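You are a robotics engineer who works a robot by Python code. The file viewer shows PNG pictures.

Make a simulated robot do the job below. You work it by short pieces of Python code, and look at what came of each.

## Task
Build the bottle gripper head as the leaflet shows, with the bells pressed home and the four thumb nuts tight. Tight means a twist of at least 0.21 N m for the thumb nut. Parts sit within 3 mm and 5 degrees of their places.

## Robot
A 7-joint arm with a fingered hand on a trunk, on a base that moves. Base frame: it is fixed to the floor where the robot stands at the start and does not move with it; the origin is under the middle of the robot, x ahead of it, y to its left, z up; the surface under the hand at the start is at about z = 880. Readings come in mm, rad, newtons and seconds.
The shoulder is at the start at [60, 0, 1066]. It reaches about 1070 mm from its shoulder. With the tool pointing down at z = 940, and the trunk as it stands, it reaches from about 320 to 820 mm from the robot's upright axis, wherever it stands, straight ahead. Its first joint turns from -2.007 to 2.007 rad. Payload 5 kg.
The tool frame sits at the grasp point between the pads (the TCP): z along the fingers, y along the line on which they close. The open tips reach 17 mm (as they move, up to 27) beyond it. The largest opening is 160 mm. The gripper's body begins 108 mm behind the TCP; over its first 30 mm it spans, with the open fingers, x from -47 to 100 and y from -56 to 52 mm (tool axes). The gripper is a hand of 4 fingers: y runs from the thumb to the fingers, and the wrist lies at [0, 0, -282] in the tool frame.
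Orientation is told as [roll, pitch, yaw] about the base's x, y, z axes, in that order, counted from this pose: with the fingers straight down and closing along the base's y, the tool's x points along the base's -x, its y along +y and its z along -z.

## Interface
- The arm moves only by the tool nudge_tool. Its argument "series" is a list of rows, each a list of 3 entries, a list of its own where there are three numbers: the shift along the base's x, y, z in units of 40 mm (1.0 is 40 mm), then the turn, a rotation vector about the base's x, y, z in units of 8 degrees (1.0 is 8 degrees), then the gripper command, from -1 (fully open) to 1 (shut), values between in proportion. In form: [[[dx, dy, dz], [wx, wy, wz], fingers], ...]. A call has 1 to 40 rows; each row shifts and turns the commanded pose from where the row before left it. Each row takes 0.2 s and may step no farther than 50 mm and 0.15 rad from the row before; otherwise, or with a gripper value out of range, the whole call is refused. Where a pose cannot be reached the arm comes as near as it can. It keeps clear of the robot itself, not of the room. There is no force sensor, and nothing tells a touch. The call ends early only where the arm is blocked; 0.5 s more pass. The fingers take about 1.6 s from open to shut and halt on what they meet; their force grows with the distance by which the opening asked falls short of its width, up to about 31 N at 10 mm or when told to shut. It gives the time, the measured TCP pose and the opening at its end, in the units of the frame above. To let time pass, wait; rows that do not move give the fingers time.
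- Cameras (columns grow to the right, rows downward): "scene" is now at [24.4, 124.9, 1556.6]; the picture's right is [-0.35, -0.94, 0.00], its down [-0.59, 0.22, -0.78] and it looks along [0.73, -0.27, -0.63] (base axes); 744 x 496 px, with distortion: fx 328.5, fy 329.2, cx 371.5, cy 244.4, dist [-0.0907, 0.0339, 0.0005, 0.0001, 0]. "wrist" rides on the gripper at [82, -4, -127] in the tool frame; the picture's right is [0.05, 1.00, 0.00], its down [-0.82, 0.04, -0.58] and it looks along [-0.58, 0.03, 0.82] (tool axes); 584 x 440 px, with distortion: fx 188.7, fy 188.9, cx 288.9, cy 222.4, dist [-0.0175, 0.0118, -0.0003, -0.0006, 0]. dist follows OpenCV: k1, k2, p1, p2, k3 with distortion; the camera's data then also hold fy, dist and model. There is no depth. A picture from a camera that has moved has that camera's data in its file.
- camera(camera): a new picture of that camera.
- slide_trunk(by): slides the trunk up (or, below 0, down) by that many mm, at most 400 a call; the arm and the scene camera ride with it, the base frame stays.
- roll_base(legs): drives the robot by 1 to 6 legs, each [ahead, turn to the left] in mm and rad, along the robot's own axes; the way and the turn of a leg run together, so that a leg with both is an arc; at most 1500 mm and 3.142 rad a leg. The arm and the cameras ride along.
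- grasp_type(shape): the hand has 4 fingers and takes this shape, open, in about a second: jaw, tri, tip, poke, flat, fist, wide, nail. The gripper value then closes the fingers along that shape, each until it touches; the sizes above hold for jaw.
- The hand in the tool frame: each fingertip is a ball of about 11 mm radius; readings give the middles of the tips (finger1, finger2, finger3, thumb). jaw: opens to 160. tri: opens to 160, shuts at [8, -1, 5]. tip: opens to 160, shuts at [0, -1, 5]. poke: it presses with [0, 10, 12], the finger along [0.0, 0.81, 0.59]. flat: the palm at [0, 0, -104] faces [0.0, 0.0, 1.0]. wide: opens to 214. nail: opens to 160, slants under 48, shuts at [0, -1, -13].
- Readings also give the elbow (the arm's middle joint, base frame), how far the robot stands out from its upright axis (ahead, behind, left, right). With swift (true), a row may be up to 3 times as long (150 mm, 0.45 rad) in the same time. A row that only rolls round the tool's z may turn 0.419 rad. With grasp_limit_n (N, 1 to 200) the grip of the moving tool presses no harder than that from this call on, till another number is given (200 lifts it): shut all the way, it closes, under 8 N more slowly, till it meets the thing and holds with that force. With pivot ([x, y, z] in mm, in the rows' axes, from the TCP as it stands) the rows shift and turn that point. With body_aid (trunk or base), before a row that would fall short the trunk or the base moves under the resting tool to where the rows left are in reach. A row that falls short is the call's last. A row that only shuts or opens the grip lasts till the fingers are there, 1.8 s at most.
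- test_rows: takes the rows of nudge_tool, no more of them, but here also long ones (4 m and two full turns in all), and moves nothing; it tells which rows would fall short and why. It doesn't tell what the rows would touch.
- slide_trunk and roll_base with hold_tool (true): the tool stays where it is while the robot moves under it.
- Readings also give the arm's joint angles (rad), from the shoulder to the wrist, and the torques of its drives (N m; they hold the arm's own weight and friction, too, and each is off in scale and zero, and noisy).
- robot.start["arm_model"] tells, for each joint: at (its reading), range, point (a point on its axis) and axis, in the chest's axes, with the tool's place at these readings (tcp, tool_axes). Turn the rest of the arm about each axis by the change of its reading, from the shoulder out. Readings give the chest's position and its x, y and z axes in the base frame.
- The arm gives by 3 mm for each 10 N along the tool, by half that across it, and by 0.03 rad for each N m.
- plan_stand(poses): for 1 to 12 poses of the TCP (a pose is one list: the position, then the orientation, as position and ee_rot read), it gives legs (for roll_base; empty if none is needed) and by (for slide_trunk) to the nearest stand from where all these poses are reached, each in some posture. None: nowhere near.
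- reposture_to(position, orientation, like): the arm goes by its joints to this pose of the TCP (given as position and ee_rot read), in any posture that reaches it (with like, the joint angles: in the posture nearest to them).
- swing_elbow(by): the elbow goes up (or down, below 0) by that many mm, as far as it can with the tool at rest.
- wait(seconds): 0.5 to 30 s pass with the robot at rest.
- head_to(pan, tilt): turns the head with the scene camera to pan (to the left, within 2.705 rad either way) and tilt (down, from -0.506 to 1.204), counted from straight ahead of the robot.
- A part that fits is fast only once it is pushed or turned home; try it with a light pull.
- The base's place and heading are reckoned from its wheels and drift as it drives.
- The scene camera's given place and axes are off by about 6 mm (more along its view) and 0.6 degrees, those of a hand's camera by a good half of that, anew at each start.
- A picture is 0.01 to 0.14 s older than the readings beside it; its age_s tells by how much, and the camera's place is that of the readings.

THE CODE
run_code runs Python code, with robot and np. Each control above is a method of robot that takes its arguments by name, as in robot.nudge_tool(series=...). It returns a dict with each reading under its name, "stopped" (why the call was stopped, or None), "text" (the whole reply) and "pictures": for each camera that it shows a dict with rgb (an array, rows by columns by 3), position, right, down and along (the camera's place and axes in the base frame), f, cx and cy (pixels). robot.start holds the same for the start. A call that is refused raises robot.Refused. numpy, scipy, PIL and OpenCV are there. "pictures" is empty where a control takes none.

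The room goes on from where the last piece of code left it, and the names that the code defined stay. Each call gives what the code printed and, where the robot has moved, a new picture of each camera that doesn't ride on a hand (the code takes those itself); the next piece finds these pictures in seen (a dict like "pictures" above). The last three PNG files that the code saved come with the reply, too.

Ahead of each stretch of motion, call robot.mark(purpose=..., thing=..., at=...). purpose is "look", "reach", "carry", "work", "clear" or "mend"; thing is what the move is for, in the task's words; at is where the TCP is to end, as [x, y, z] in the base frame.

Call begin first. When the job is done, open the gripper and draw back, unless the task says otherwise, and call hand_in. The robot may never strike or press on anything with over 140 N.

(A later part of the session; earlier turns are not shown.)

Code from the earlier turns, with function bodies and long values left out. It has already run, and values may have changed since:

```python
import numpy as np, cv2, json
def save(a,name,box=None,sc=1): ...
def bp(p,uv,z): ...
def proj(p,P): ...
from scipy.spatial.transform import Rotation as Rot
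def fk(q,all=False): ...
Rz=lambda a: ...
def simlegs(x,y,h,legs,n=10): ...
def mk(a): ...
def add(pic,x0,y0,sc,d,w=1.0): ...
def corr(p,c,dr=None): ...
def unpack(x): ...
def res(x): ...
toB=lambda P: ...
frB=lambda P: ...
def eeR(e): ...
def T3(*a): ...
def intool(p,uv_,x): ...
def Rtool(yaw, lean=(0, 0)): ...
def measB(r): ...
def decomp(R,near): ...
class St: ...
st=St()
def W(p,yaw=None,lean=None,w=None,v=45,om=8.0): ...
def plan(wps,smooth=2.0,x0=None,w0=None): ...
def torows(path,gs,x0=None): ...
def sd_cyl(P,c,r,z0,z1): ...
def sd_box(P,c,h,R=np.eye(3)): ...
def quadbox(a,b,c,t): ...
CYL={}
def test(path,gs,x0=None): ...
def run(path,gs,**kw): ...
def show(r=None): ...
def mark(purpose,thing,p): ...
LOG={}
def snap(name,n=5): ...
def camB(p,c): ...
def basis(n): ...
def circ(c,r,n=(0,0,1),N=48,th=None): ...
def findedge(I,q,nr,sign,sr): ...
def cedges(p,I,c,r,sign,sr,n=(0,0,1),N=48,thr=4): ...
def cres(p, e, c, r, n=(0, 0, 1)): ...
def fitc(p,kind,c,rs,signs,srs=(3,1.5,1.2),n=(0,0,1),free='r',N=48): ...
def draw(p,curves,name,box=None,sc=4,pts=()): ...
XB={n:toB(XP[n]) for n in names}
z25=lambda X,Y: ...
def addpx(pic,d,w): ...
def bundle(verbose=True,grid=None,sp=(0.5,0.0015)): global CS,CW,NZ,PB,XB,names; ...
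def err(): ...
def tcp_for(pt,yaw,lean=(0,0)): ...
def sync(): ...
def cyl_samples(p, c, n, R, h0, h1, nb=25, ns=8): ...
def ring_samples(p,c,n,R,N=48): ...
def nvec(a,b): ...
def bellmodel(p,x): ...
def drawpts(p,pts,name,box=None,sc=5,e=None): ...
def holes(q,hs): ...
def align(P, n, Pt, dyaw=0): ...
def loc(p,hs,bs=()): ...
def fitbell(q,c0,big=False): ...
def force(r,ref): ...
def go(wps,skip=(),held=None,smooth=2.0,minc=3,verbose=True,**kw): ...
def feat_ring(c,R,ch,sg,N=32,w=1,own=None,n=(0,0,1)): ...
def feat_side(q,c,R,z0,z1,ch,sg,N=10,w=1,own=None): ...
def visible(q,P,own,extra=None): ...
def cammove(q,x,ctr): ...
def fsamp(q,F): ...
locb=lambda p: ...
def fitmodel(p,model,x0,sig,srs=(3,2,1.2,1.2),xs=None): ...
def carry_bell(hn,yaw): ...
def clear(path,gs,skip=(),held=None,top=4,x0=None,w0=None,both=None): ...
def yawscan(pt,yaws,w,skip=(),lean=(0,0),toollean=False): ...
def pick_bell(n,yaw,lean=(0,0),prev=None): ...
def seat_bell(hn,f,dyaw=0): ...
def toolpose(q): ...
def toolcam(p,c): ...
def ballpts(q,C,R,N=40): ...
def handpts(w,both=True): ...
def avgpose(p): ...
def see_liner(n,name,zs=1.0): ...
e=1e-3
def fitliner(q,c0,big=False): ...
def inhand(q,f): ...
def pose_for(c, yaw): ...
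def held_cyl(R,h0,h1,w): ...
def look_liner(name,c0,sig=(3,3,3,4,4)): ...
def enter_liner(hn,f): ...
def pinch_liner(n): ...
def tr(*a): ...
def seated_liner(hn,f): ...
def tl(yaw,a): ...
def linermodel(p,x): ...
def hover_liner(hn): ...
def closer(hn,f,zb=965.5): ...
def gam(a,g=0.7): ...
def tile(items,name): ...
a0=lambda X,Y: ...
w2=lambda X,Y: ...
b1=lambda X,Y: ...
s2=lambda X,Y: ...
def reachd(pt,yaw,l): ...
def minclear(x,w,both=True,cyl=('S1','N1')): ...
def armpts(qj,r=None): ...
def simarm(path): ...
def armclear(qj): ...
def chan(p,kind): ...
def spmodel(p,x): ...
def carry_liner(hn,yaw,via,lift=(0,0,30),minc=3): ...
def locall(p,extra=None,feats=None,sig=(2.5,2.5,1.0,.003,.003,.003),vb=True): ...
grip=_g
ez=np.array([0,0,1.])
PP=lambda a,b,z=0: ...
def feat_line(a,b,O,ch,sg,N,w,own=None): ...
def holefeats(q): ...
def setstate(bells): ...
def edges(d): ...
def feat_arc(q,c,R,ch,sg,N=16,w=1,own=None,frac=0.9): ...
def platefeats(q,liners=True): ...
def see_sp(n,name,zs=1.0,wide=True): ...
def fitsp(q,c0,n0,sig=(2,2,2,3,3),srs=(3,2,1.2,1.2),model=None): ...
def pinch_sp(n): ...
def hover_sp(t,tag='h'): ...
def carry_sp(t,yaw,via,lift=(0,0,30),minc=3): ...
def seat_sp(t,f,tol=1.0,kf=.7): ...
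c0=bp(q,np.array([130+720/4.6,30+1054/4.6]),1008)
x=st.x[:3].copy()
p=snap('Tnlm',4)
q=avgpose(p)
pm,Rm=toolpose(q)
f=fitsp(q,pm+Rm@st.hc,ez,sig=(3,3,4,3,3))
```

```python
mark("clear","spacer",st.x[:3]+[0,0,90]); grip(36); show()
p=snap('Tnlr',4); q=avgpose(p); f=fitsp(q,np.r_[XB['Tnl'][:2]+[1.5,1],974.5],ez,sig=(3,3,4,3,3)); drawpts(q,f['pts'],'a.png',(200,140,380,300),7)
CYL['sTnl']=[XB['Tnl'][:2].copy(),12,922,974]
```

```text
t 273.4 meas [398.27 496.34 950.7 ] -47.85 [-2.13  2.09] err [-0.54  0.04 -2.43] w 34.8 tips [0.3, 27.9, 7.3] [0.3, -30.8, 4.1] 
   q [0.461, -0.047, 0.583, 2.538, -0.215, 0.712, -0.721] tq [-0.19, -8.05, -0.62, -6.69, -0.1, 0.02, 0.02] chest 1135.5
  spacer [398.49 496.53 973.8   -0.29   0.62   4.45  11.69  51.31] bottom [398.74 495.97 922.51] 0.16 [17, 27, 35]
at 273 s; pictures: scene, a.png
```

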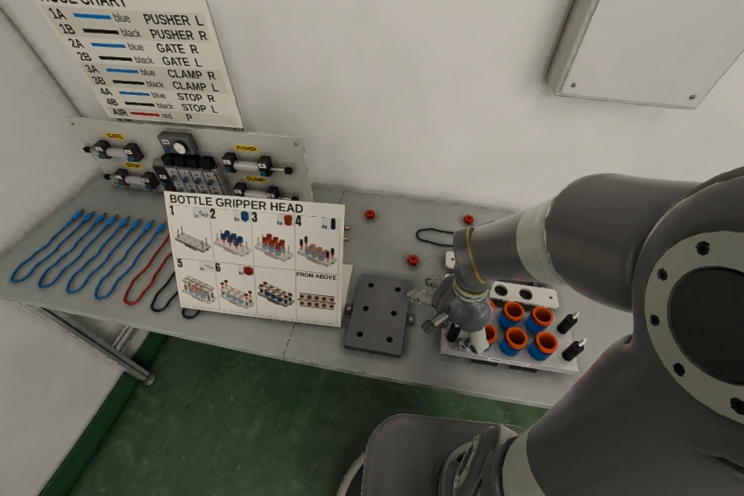

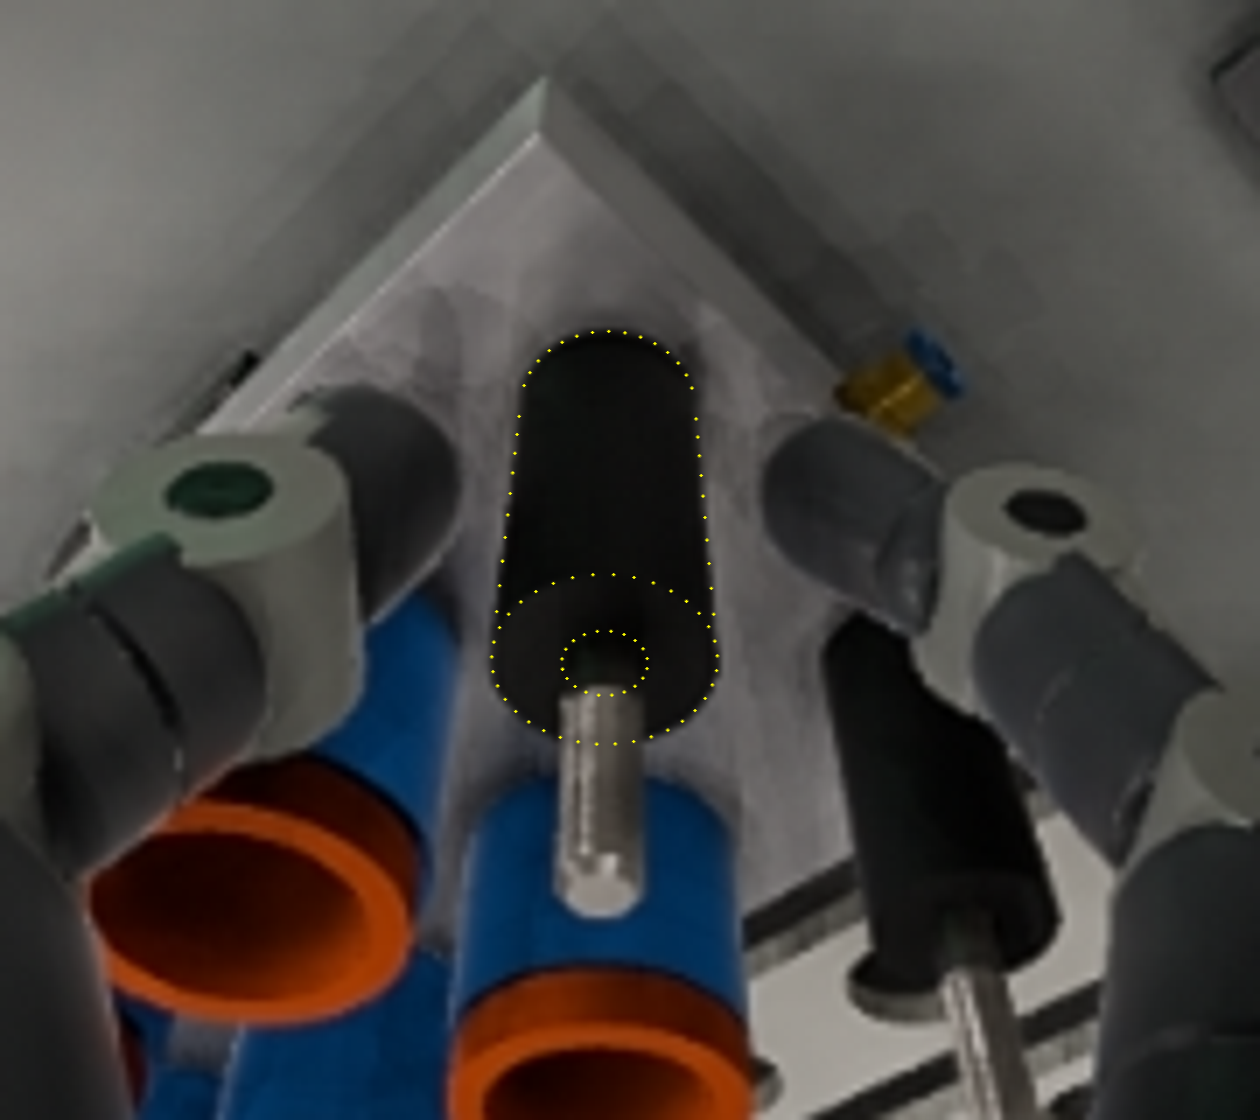

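```python
print(list(LOG.keys()))
save(gam(LOG['S3o']['rgb']),'a.png',(0,0,260,280),5)
save(gam(LOG['sTfrdn']['rgb']),'b.png',(230,0,584,220),4)
save(gam(LOG['sTflh']['rgb']),'c.png',(220,140,400,280),8)
```

```text
['A1', 'A2', 'B1o', 'B1c', 'B1h', 'B1i', 'B1p', 'B1q', 'B1r', 'bmro', 'Hflh', 'Hfli', 'Hflq', 'Hflr', 'bfro', 'Hfrh', 'Hfri', 'Hfrq', 'Hfrr', 'bnlo', 'Hnrh', 'Hnri', 'Hnrq', 'Hnrr', 'bmlo', 'Hnmh', 'Hnmi', 'Hnmq', 'Hnmr', 'bflo', 'Hnlh', 'Hnli', 'Hnlq', 'Hnlr', 'L4p', 'L4o', 'L4c', 'lHnrh', 'lHnri', 'lHnrj', 'lHnrk', 'L5p', 'L5o', 'L5c', 'lHnmh', 'lHnmi', 'lHnmj', 'lHnmk', 'L2p', 'L2o', 'L2c', 'lHnlh', 'lHnli', 'lHnlj', 'lHnlk', 'L6p', 'L6o', 'L6c', 'lHflh', 'lHfli', 'lHflj', 'lHflk', 'L3p', 'L3o', 'L3c', 'lHfmh', 'lHfmi', 'lHfmj', 'lHfmk', 'L1p', 'L1o', 'L1c', 'lHfrh', 'lHfri', 'lHfrj', 'lHfrk', 'W3', 'S4p', 'S4o', 'S4c', 'sTnrh', 'sTnrh2', 'sTnrh3', 'sTnrh4', 'sTnrh5', 'S3a', 'S3o', 'S3c', 'sTfrh', 'sTfrb0', 'sTfrb1', 'sTfrb2', 'sTfrc', 'sTfrin', 'sTfrdn', 'S2a', 'S2o', 'S2c', 'sTflh', 'sTflb0', 'sTflb1', 'sTflin', 'sTfldn', 'S1a', 'S1o', 'S1c', 'sTnlh', 'sTnlin', 'sTnldn', 'Tnlm', 'Tnlr']
at 273 s; pictures: a.png, b.png, c.png
```

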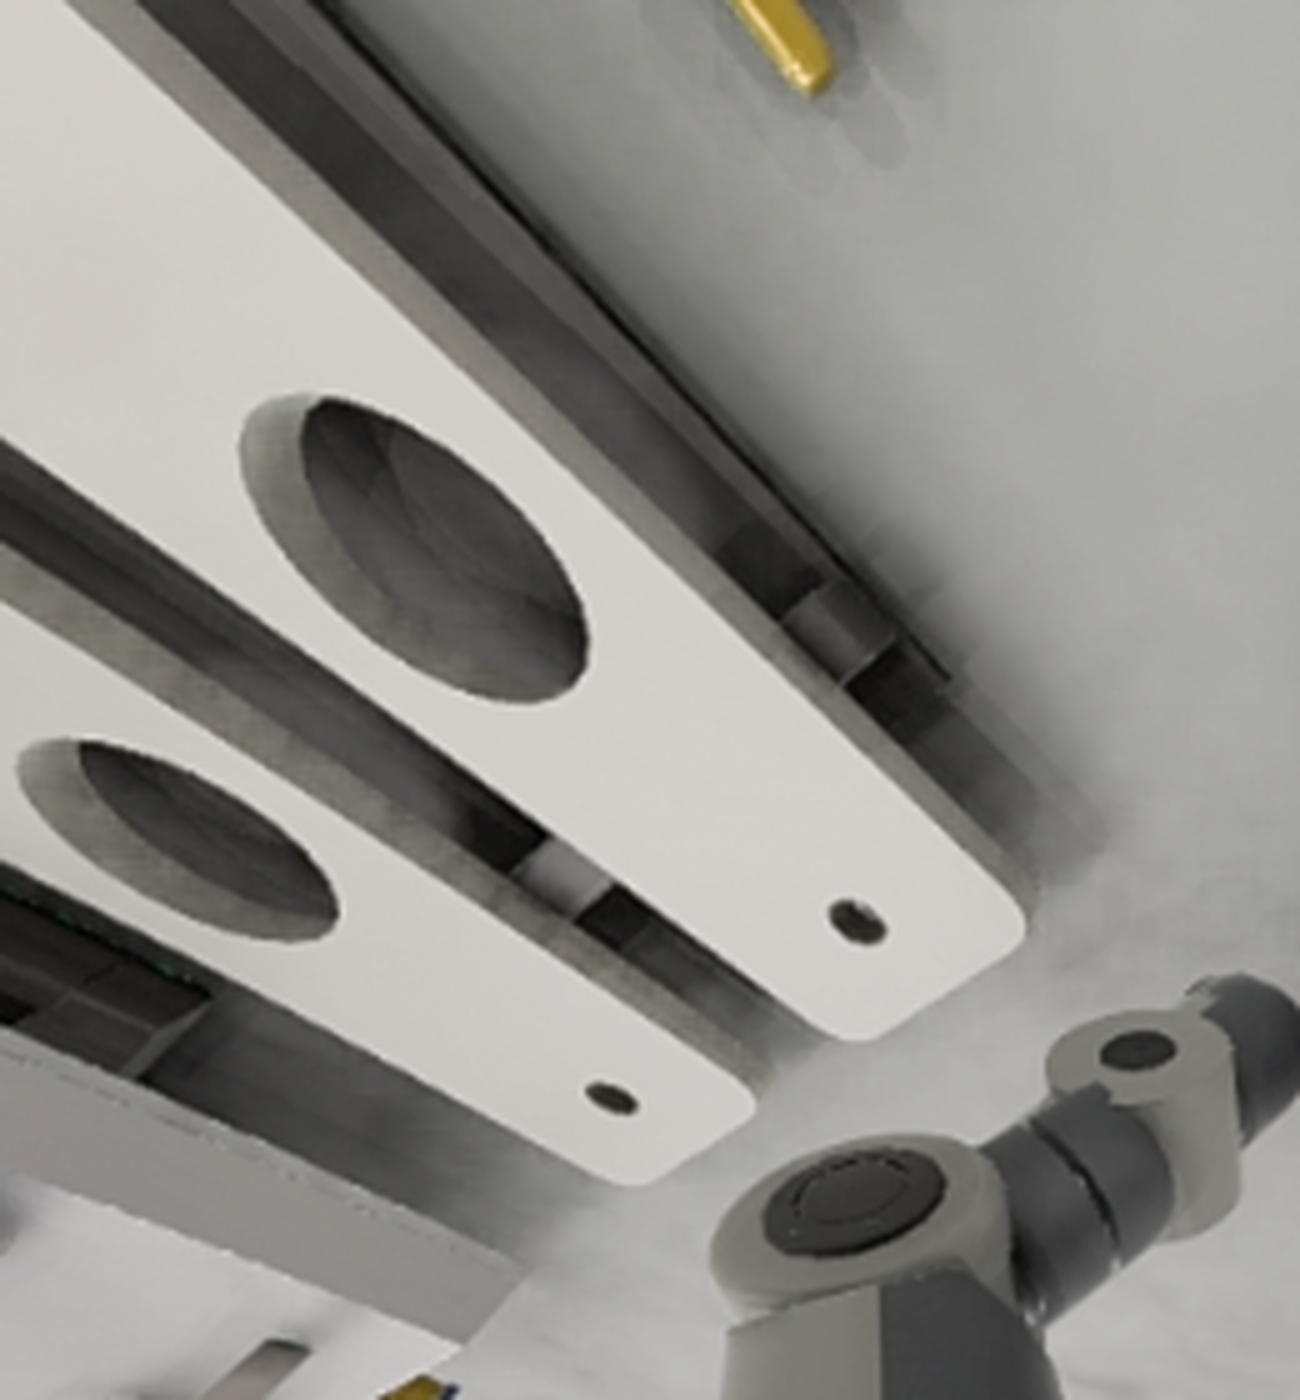

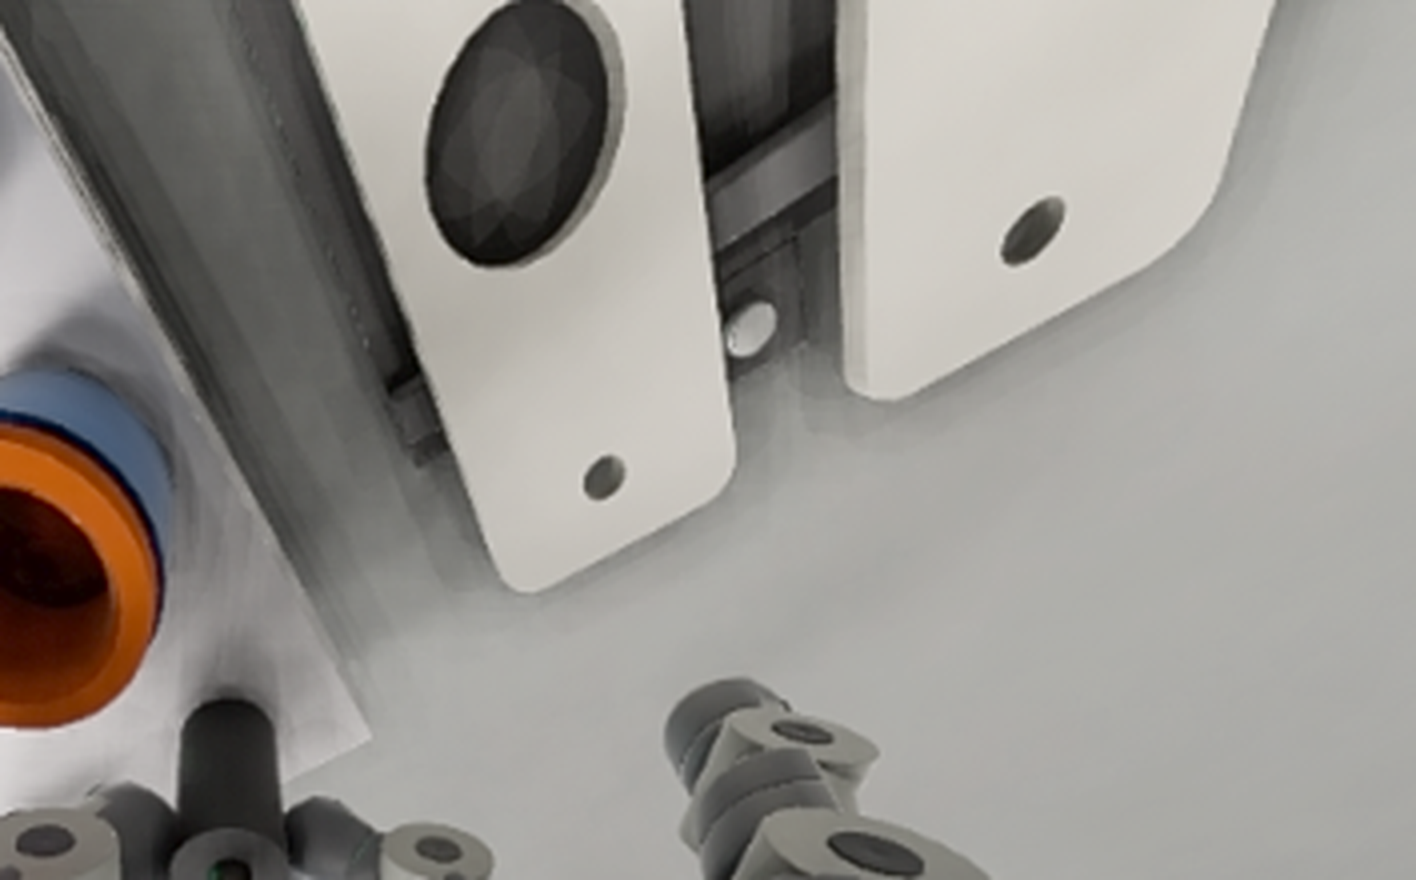

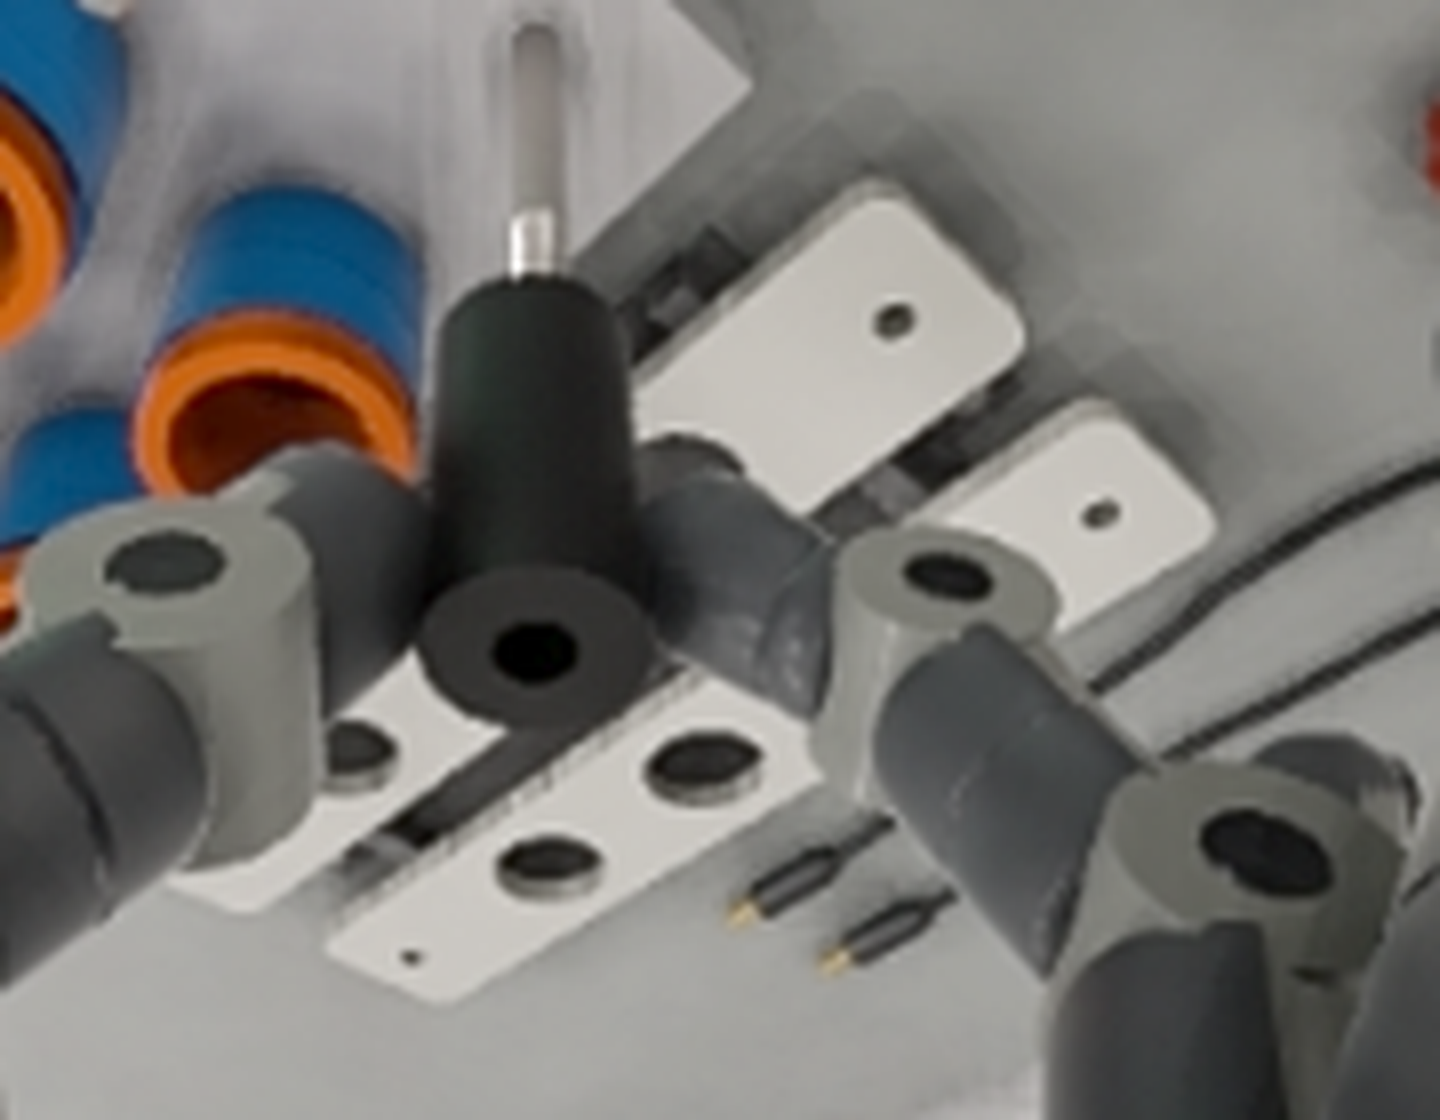

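```python
# strip: top-face centre c, yaw (deg), tilt about long axis (roll) and about cross axis (pitch); dims: hw, hl, Rb, Rs, T, hole pitch
SD=np.array([27.5,148,14.5,4.4,8.0,128.0])
def stripR(x): return Rz(np.radians(x[3]))@Rot.from_rotvec(np.radians([x[5],x[4],0])).as_matrix()   # columns: across(v), along(u), up
def stripfeats(q,x,side=None):
    c=np.array(x[:3]); R=stripR(x); a,b,n=R.T; hw,hl,Rb,Rs,T,hp=x[6:12]; o=R.T@((q['position'] if side is None else side)-c); Fs=[]
    for s in(-1,1):
        facing=o[0]*s>hw+8
        Fs.append(feat_line(c+s*hw*a-(hl-9)*b-n*T*facing,c+s*hw*a+(hl-9)*b-n*T*facing,s*a,'gray',-1,60,.6 if facing else 1))
        if facing: Fs.append(feat_line(c+s*hw*a-(hl-9)*b,c+s*hw*a+(hl-9)*b,s*a,'gray',-1,60,.4))
        facing=o[1]*s>hl+8
        Fs.append(feat_line(c+s*hl*b-(hw-9)*a,c+s*hl*b+(hw-9)*a,s*b,'gray',-1,10,.5 if facing else 1))
    for h,r,N,w in((-hp,Rs,16,1),(hp,Rs,16,1),(-hp/2,Rb,36,.8),(0,Rb,36,.8),(hp/2,Rb,36,.8)):
        th=np.linspace(0,2*np.pi,N,endpoint=False); rad=np.cos(th)[:,None]*a+np.sin(th)[:,None]*b
        Fs.append(dict(P=c+h*b+r*rad,T=np.cross(n,rad),O=rad,ch='gray',sg=1,w=w,own=None))
    return Fs
def fitstrip(q,x0,sig,mask=None,srs=(3,2,1.2,1.2),xs=None):
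    side=q['position'].copy(); x0=np.array(x0,float); F0=stripfeats(q,x0 if xs is None else xs,side); oks=[]
    for F in F0:
        a=proj(q,F['P']); ok=((F['P']-q['position'])@q['along']>30)&(a[:,0]>4)&(a[:,0]<q['rgb'].shape[1]-5)&(a[:,1]>4)&(a[:,1]<q['rgb'].shape[0]-5)
        if mask is not None: ok&=mask(F['P'],a)
        oks.append(ok)
    def model(p,x):
        Fs=stripfeats(p,x,side)
        if len(Fs)!=len(F0): Fs=F0
        return [fsamp(p,{**F,'P':F['P'][ok],'T':F['T'][ok],'O':F['O'][ok]})+(F['ch'],F['sg'],F['w']) for F,ok in zip(Fs,oks) if ok.sum()>=3]
    return fitmodel(q,model,x0,sig,srs=srs,xs=xs)
STR={'n':np.r_[560.25,364.5,899,-0.87,0,0,SD],'f':np.r_[640.65,363.05,899,-1.05,0,0,SD]}
for nm in ['sTfrdn','sTfrh','S3a','S3o']:
    q=avgpose(LOG[nm]); pts=[]
    for k in 'nf':
        f=fitstrip(q,STR[k],[3,3,1.5,1,e,e,1,3,.6,.6,1,e],mask=lambda P,a:(a[:,1]<(190 if nm[0]=='s' else 235))); pts.append(f['pts']); print(nm,k,f['x'][[0,1,2,3,6,7,8,9,10]],f['sd'][[2,6,9]],round(f['rms'],2),f['n'])
    if nm in('sTfrh','S3a'): drawpts(q,np.vstack(pts),'a.png' if nm=='S3a' else 'b.png',(0,0,260,240) if nm=='S3a' else (260,0,520,170),5)
```

```text
sTfrdn n [560.78 364.56 901.32  -0.76  27.02 145.94  16.56   4.55   7.33] [0.48 0.11 0.08] 0.26 [15, 21, 10, 16, 16, 23]
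sTfrdn f [642.03 362.09 899.18  -1.12  27.03 146.14  14.5    4.64   7.93] [1.36 0.21 0.07] 0.09 [13, 12, 10, 4, 16]
sTfrh n [561.62 363.9  898.77  -1.    27.2  146.    17.39   4.51   7.57] [0.71 0.11 0.11] 0.11 [26, 26, 10, 19, 16, 31]
sTfrh f [641.54 362.52 899.04  -1.03  27.13 146.04  14.5    4.55   7.83] [1.43 0.18 0.09] 0.09 [15, 15, 10, 7, 16]
S3a n [562.63 365.   899.51  -1.14  27.28 145.96  17.47   4.42   7.86] [0.44 0.13 0.11] 0.09 [25, 10, 27, 27, 16, 36]
S3a f [642.44 363.45 899.05  -1.14  27.27 146.13  17.58   4.48   7.8 ] [0.21 0.09 0.09] 0.09 [28, 10, 25, 25, 16, 36, 9]
S3o n [562.55 365.85 899.55  -1.28  27.36 146.02  17.49   4.49   7.82] [0.33 0.14 0.11] 0.1 [19, 8, 21, 21, 16, 36]
S3o f [642.58 364.11 899.34  -1.28  27.28 146.04  17.57   4.52   7.81] [0.27 0.09 0.09] 0.07 [22, 10, 24, 24, 16, 35]
at 273 s; pictures: b.png, a.png
```

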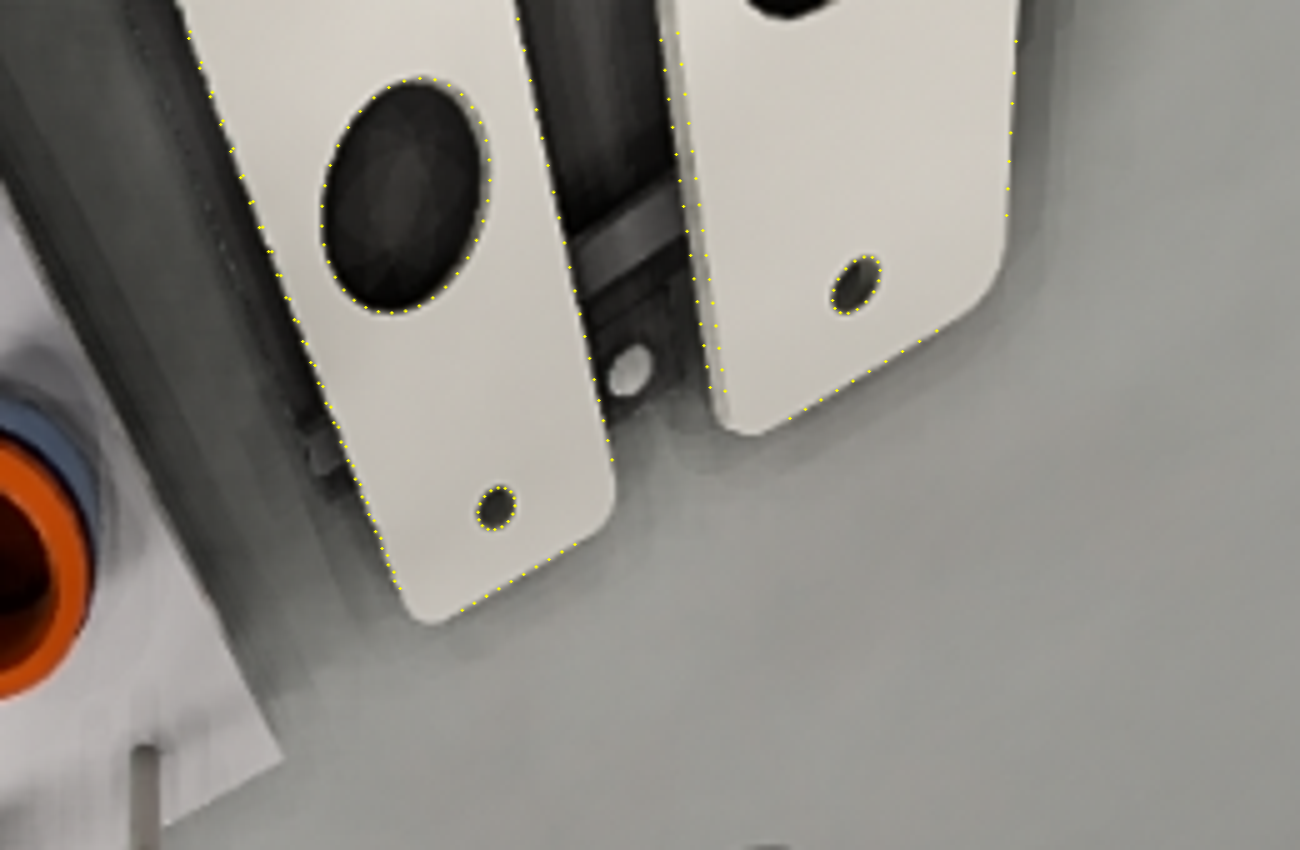

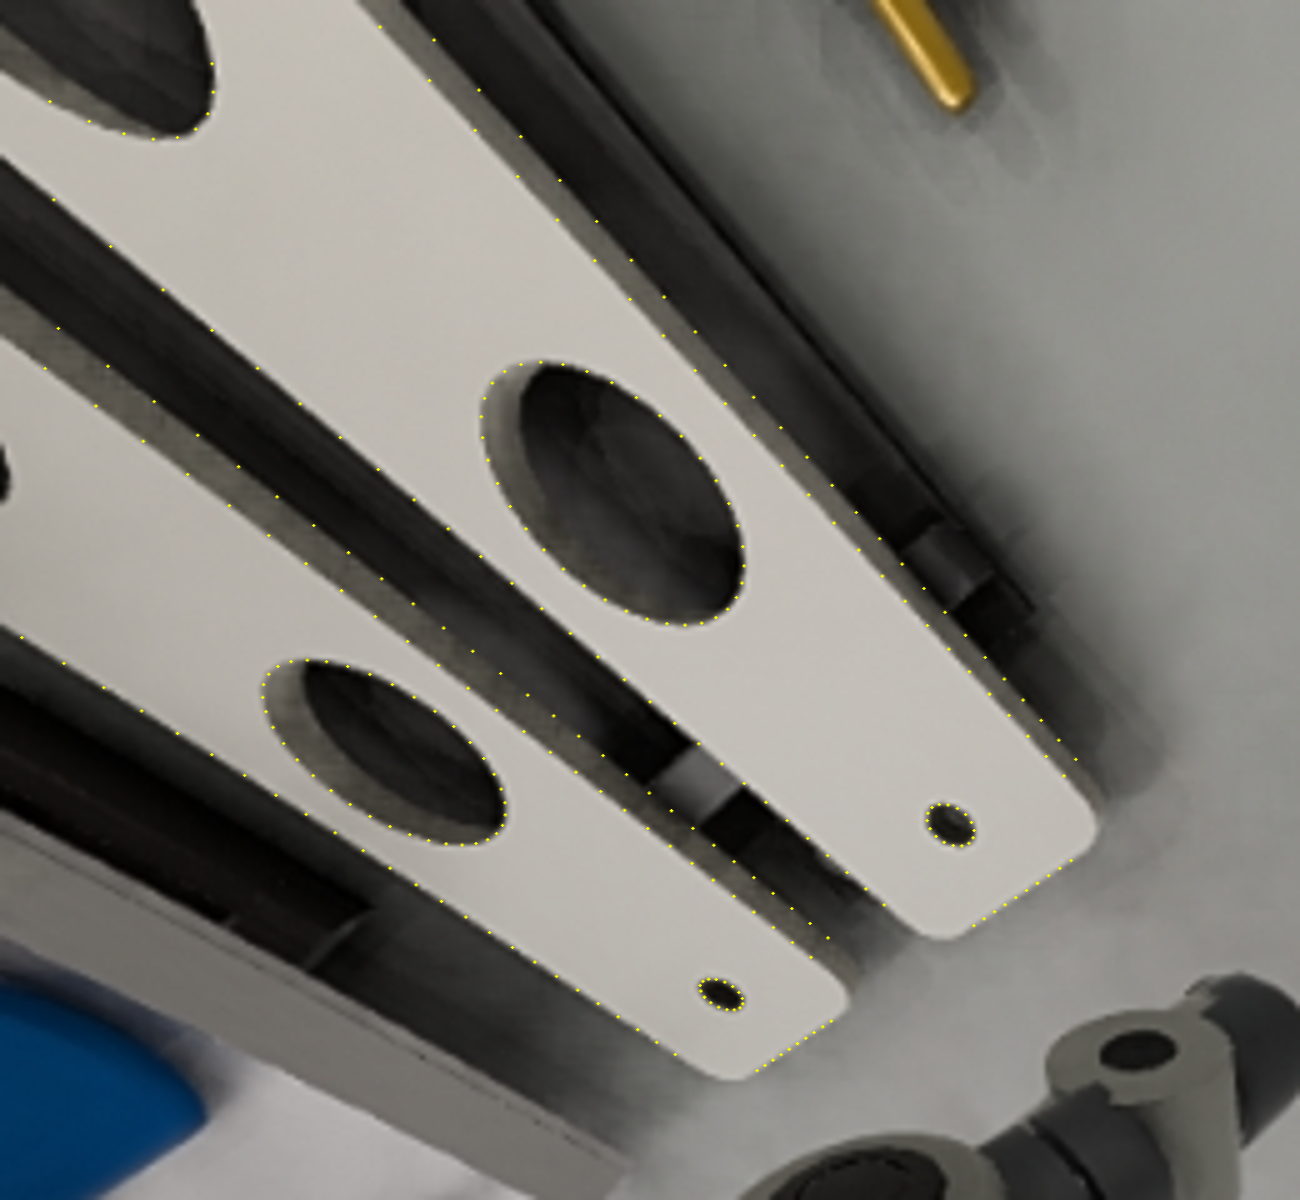

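```python
SD=np.array([27.2,146.05,17.5,4.5,7.85,128.0])
STR={'n':np.r_[561.8,364.6,899.2,-1.1,0,0,SD],'f':np.r_[641.8,363.1,899.2,-1.1,0,0,SD]}
_tiph=handpts; st.shape='tip'; _JC={}
def jawpts(w):
    k=round(w)
    if k not in _JC:
        H=_tiph(w,False); H=H[~((np.abs(H[:,0])==30)&(H[:,1]>0))]; m=H[(H[:,0]==0)&(H[:,1]>0)]
        _JC[k]=np.vstack([m+[30,0,0,0],m-[30,0,0,0],H])
    return _JC[k]
def handpts(w,both=True): return jawpts(w) if st.shape=='jaw' else _tiph(w,both)
x=st.x[:3].copy()
go([W(x+[0,0,30],v=15),W(x+[0,0,75],v=25),W([425,482,1050],-55,(0,0),v=30)],skip=('sTnl',),smooth=1.5)
mark("reach","strip",[664,362.7,901])
r=robot.grasp_type(shape='jaw'); st.r=r; st.w=160; st.shape='jaw'; print(r['text'][:300]); show()
def strip_tcp(x,w,yaw=None,l=(0,0),dz=0):
    R=stripR(x); return np.array(x[:3])+R[:,0]*22.25+[0,0,1.0+dz]
g=strip_tcp(STR['f'],16)+[0,0,30]
wps=[W([520,435,1045],-70,w=16),W([645,372,975],-91.1),W(g+[0,0,10],v=25),W(g,v=12)]
pa,ga=plan(wps); print(len(pa),ga,clear(pa,ga,top=4),test(pa,ga))
```

```text
rows 7 [('iHnl', (10.3, 0, [0.0, -36.0, -8.0])), ('Tnl', (10.4, 0, [0.0, -30.0, 4.0])), ('lHnl', (10.7, 0, [0.0, -39.0, -14.0]))]
time_s: 276.1
position: [640.1, 12.9, 1049.0]
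ee_rot: [-0.001, -0.001, -1.786]
grip_width: 159.5
shape: jaw
fingertips: [[29.9, 91.0, 5.4], [-0.9, 89.6, 5.9], [-30.8, 92.5, 5.6], [-0.7, -90.7, 4.9]]
joint angles: [0.476, -0.175, 0.464, 2.339, -0.209, 1.124, -0.941]
joint torques: [-0.13, -7.6, -1.77
t 276.1 meas [ 423.1  480.5 1049. ] -54.85 [0.01 0.08] err [-1.9 -1.5 -1. ] w 159.5 tips [-0.9, 89.6, 5.9] [-0.7, -90.7, 4.9] 
   q [0.476, -0.175, 0.464, 2.339, -0.209, 1.124, -0.941] tq [-0.13, -7.6, -1.77, -8.06, 0.02, 0.04, -0.05] chest 1135.5
11 [16, 16, 16, 16, 16, 16, 16, 16, 16, 16, 16] [('strips', (13.9, 10, [0.0, -20.0, 4.0])), ('cable3', (29.6, 10, [30.0, 18.0, 6.0])), ('bench', (35.9, 10, [0.0, -20.0, 4.0])), ('lHfl', (44.8, 4, [0.0, -50.0, 4.0]))] every row is in reach
fingertips at the last pose, as now bent (base frame): [[797.0, -292.0, 923.0], [773.0, -310.0, 923.0], [752.0, -332.0, 923.0], [654.0, -175.0, 924.0]]
at 276 s; pictures: scene
```

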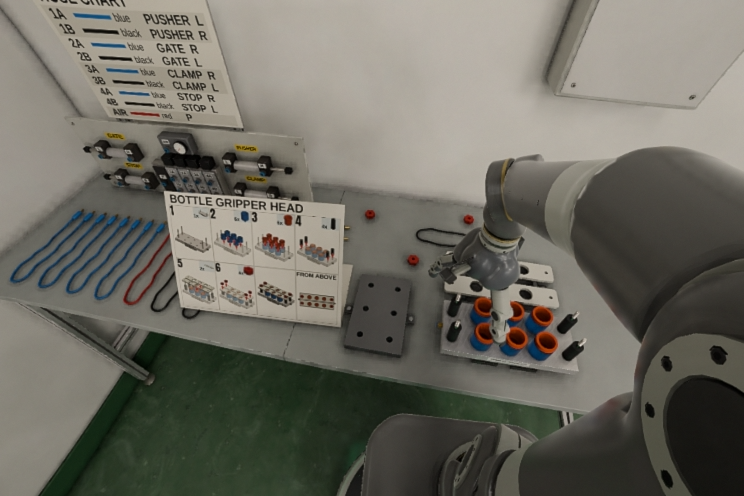

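```python
run(pa,ga); show(); print(st.r['fingertips'])
def handmask(q,pad=3):
    def m(P,a):
        pm,Rm=toolpose(q); H=handpts(max(q['r']['grip_width'],0)+(4 if st.w==0 else 0))[:-3]; H=H[H[:,2]>-115]; C=H[:,:3]@Rm.T+pm; o=q['position']; d=P-o; L=np.linalg.norm(d,axis=1); d=d/L[:,None]
        t=np.clip((C-o)@d.T,0,L[None]); dist=np.linalg.norm(o+t[...,None]*d[None]-C[:,None],axis=2)
        return (dist>H[:,3:4]+pad).all(0)&(a[:,1]<320)
    return m
def see_strip(k,name,zs=1.5):
    p=snap(name,4); q=avgpose(p); pts=[]
    for kk in ([k]+[j for j in STR if j!=k]):
        f=fitstrip(q,STR[kk],[3,3,zs,1,.1,.1,.1,.1,.1,.05,.1,e],mask=handmask(q),srs=(5,3,2,1.2,1.2)); pts.append(f['pts']); print('  strip',kk,f['x'][:6],'was',STR[kk][:4],round(f['rms'],2),f['n'])
        if kk==k: F=f
    STR[k][:4]=F['x'][:4]; drawpts(q,np.vstack(pts),'a.png',None,2.5); pm,Rm=toolpose(q); print('  tool',pm,decomp(Rm,st.x[3])); return F
f=see_strip('f','Pfa')
```

```text
t 278.8 meas [660.65 360.64 928.8 ] -91.12 [0.06 0.06] err [-3.4  -2.04 -1.4 ] w 20.6 tips [0.1, 17.3, 6.2] [0.3, -25.2, 3.2] 
   q [0.457, 0.602, 0.316, 1.7, -0.506, 1.023, -0.244] tq [-0.67, -22.73, 2.72, -7.81, -0.06, 0.01, -0.02] chest 1135.9
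[[30.6, 17.8, 6.0], [0.1, 17.3, 6.2], [-29.7, 17.6, 5.6], [0.3, -25.2, 3.2]]
  strip f [642.19 363.86 898.57  -1.15   0.    -0.04] was [641.8 363.1 899.2  -1.1] 0.1 [43, 10, 57, 16, 28, 22, 36]
  strip n [562.2  365.39 898.85  -1.19  -0.01  -0.02] was [561.8 364.6 899.2  -1.1] 0.1 [35, 37, 39, 36, 36]
  tool [661.29 360.51 928.69] (np.float64(-91.03870394190898), array([0.07, 0.04]))
at 279 s; pictures: scene, a.png
```

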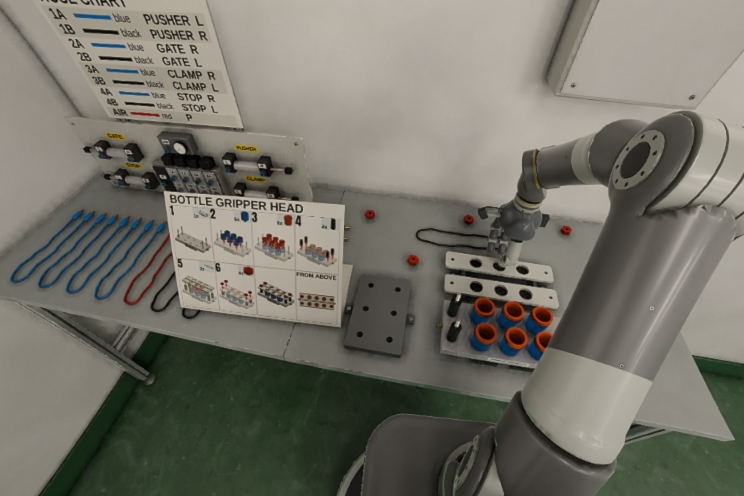

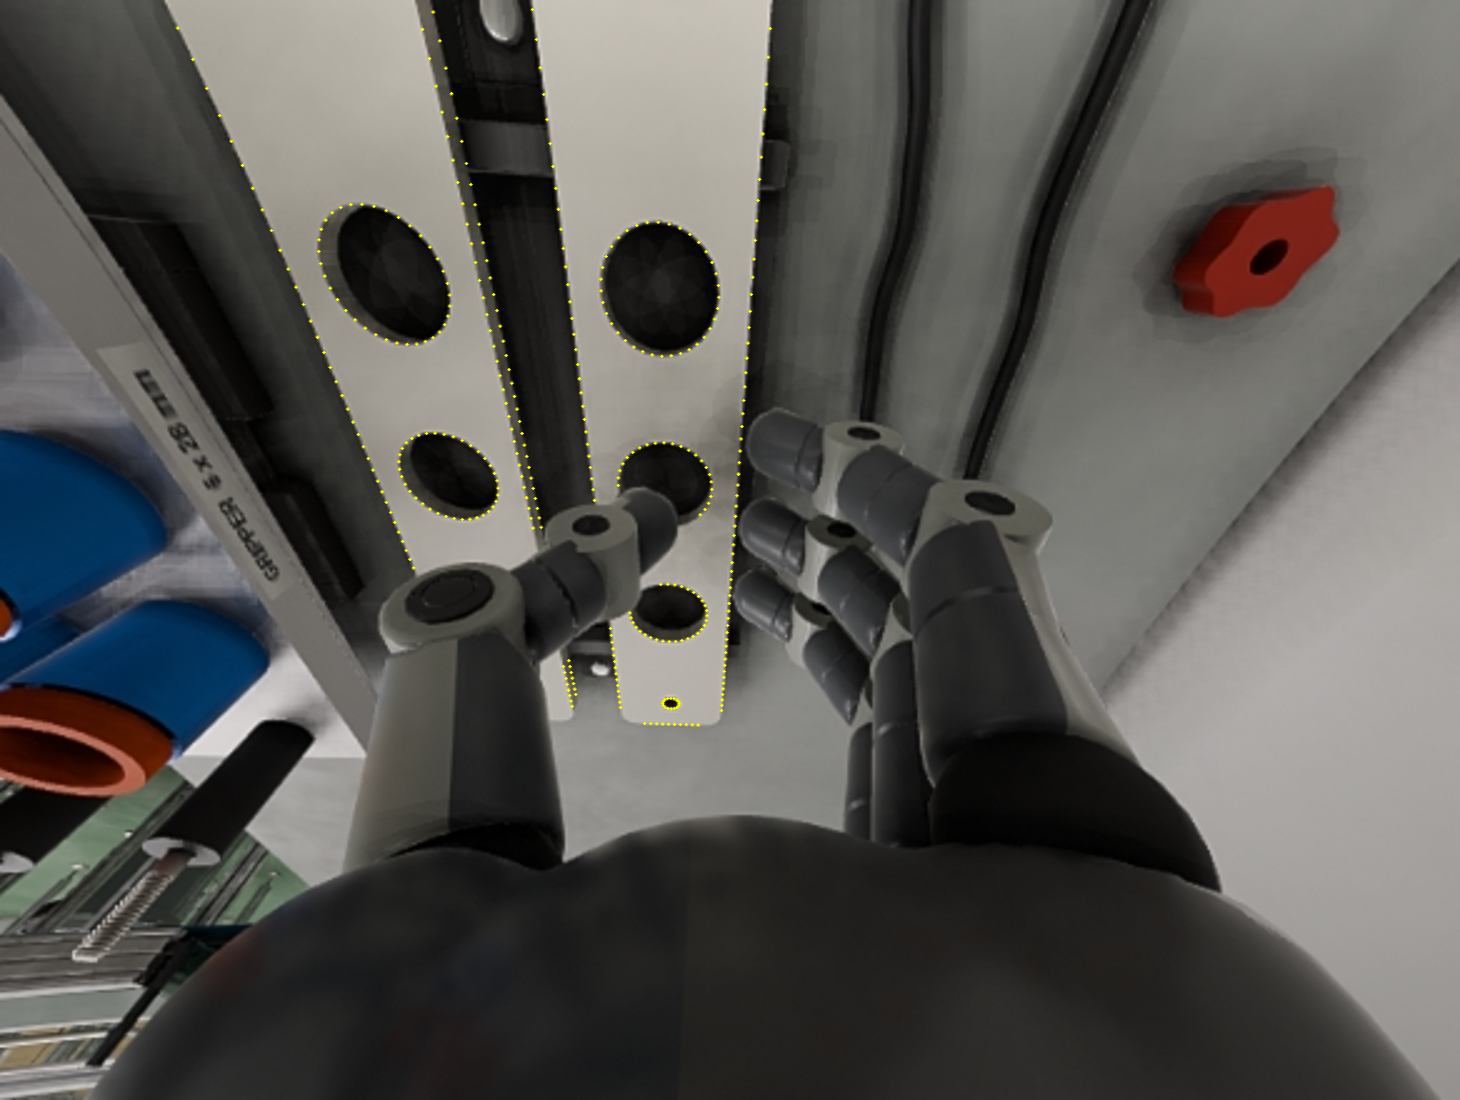

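```python
xs=STR['f']; R=stripR(xs); l=(-2.5,0); yaw=-90+xs[3]+(st.x[3]-decomp(toolpose(avgpose(LOG['Pfa']))[1],st.x[3])[0])
tgt=xs[:3]+R[:,0]*24.2+[0,0,1.2]; et=toolpose(avgpose(LOG['Pfa']))[0]-st.x[:3]; g=tgt-et*[.8,.8,1]; print(tgt,et,g,yaw)
go([W(g+[0,0,18],yaw,l,v=12),W(g+[0,0,9],v=6)],smooth=0.7,skip=('strips',)); show(); print(st.r['fingertips']); ref=st.r
f=see_strip('f','Pfb',1.0)
```

```text
[666.39 363.37 899.77] [-2.75 -2.16 -1.51] [668.59 365.1  901.28] -91.21239392709221
rows 4 [('cable3', (10.1, 3, [30.0, 18.0, 6.0])), ('bench', (15.1, 3, [0.0, -20.0, 4.0])), ('N3', (55.1, 3, [30.0, 110.0, -27.0]))]
t 280.0 meas [666.49 364.64 908.9 ] -91.12 [-2.47 -0.12] err [-2.1  -0.46 -1.38] w 15.6 tips [0.1, 17.3, 6.2] [-0.1, -19.7, 4.6] 
   q [0.454, 0.62, 0.312, 1.737, -0.487, 0.913, -0.195] tq [-0.09, -23.45, 2.64, -7.34, -0.06, -0.05, 0.02] chest 1135.9
[[30.6, 17.8, 6.0], [0.1, 17.3, 6.2], [-29.7, 17.6, 5.6], [-0.1, -19.7, 4.6]]
  strip f [642.73 363.77 899.05  -1.18  -0.01  -0.07] was [642.19 363.86 898.57  -1.15] 0.1 [42, 10, 57, 16, 36, 8, 35]
  strip n [562.7  365.34 899.    -1.25  -0.03  -0.02] was [561.8 364.6 899.2  -1.1] 0.1 [34, 29, 28, 36, 36]
  tool [666.69 364.89 908.86] (np.float64(-91.07368552494145), array([-2.53, -0.05]))
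at 280 s; pictures: scene, a.png
```

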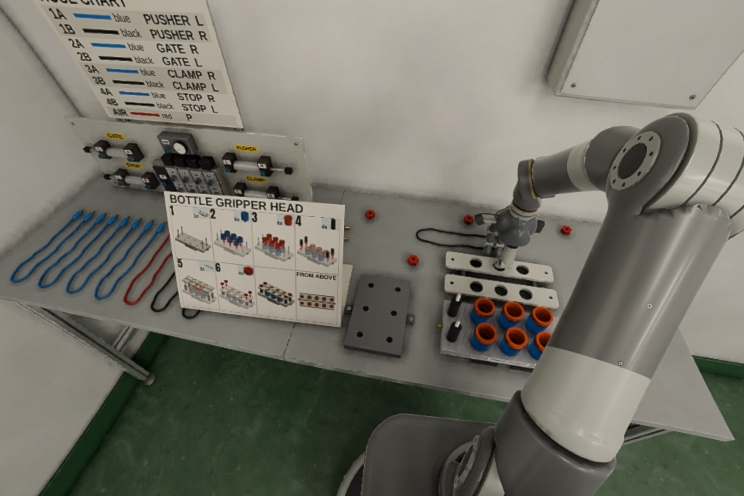

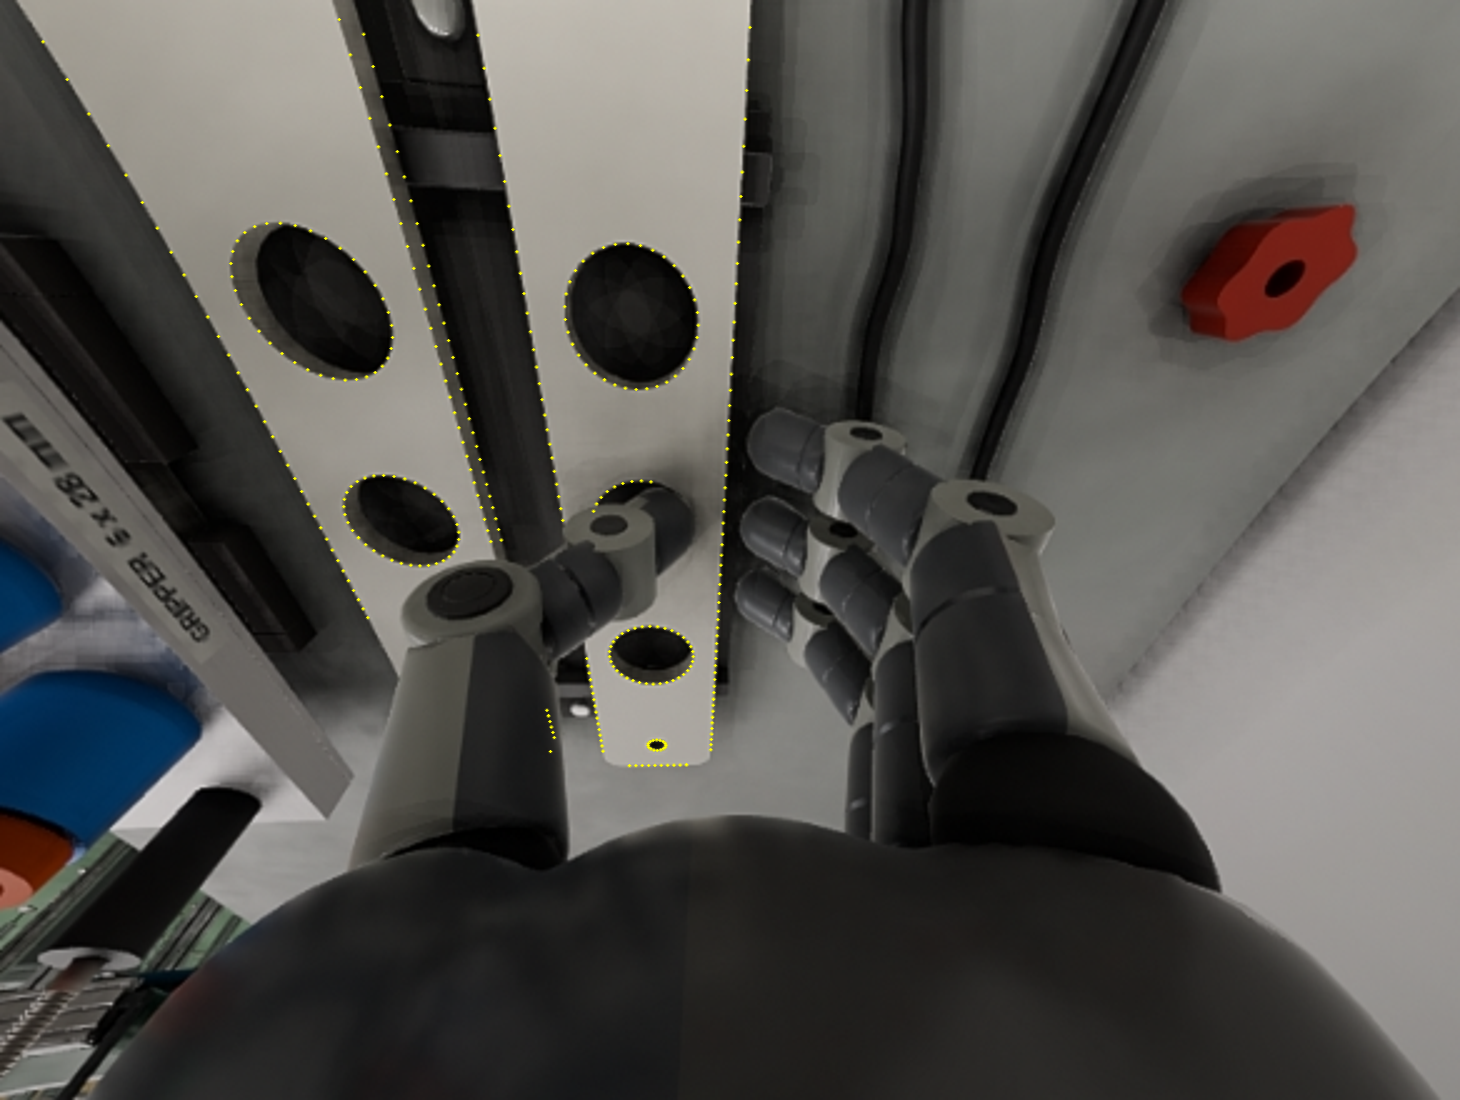

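```python
go([W(st.x[:3]+[-1.5,-0.8,-8.5],v=5)],smooth=0.5,skip=('strips',),minc=1); show(); print(st.r['fingertips'],force(st.r,ref))
f=see_strip('f','Pfo',1.0); pm=toolpose(avgpose(LOG['Pfo']))[0]; d=stripR(STR['f']).T@(pm-STR['f'][:3]); print('tcp in strip',d)
if abs(d[0]-22.5)<2.5 and abs(d[1])<2.5 and abs(d[2]-1.2)<1.6:
    grip(0,grasp_limit_n=20); show(); print(st.r['fingertips'],force(st.r,ref)); f=see_strip('f','Pfc',1.0)
```

```text
rows 3 [('cable3', (4.0, 2, [30.0, 18.0, 6.0])), ('bench', (6.6, 2, [0.0, -20.0, 4.0])), ('N3', (50.5, 2, [30.0, 110.0, -27.0]))]
t 280.8 meas [664.79 364.71 902.2 ] -91.12 [-2.47 -0.12] err [-2.3   0.41  0.42] w 15.8 tips [0.1, 17.3, 6.2] [-0.1, -19.7, 4.6] 
   q [0.452, 0.628, 0.309, 1.742, -0.485, 0.895, -0.188] tq [1.28, -19.78, 1.27, -6.1, -0.58, -0.19, -0.13] chest 1136.0
[[30.6, 17.8, 6.0], [0.1, 17.3, 6.2], [-29.7, 17.6, 5.6], [-0.1, -19.7, 4.6]] [ 1.28 -2.13 -7.26]
  strip f [641.96 363.81 899.17  -1.22  -0.    -0.08] was [642.73 363.77 899.05  -1.18] 0.1 [43, 10, 50, 16, 36, 10, 36]
  strip n [561.92 365.48 899.36  -1.29  -0.01  -0.01] was [561.8 364.6 899.2  -1.1] 0.1 [32, 28, 26, 31, 36]
  tool [663.98 364.56 902.35] (np.float64(-91.16879049911412), array([-2.33, -0.07]))
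tcp in strip [22.    1.22  3.18]
at 281 s; pictures: scene, a.png
```

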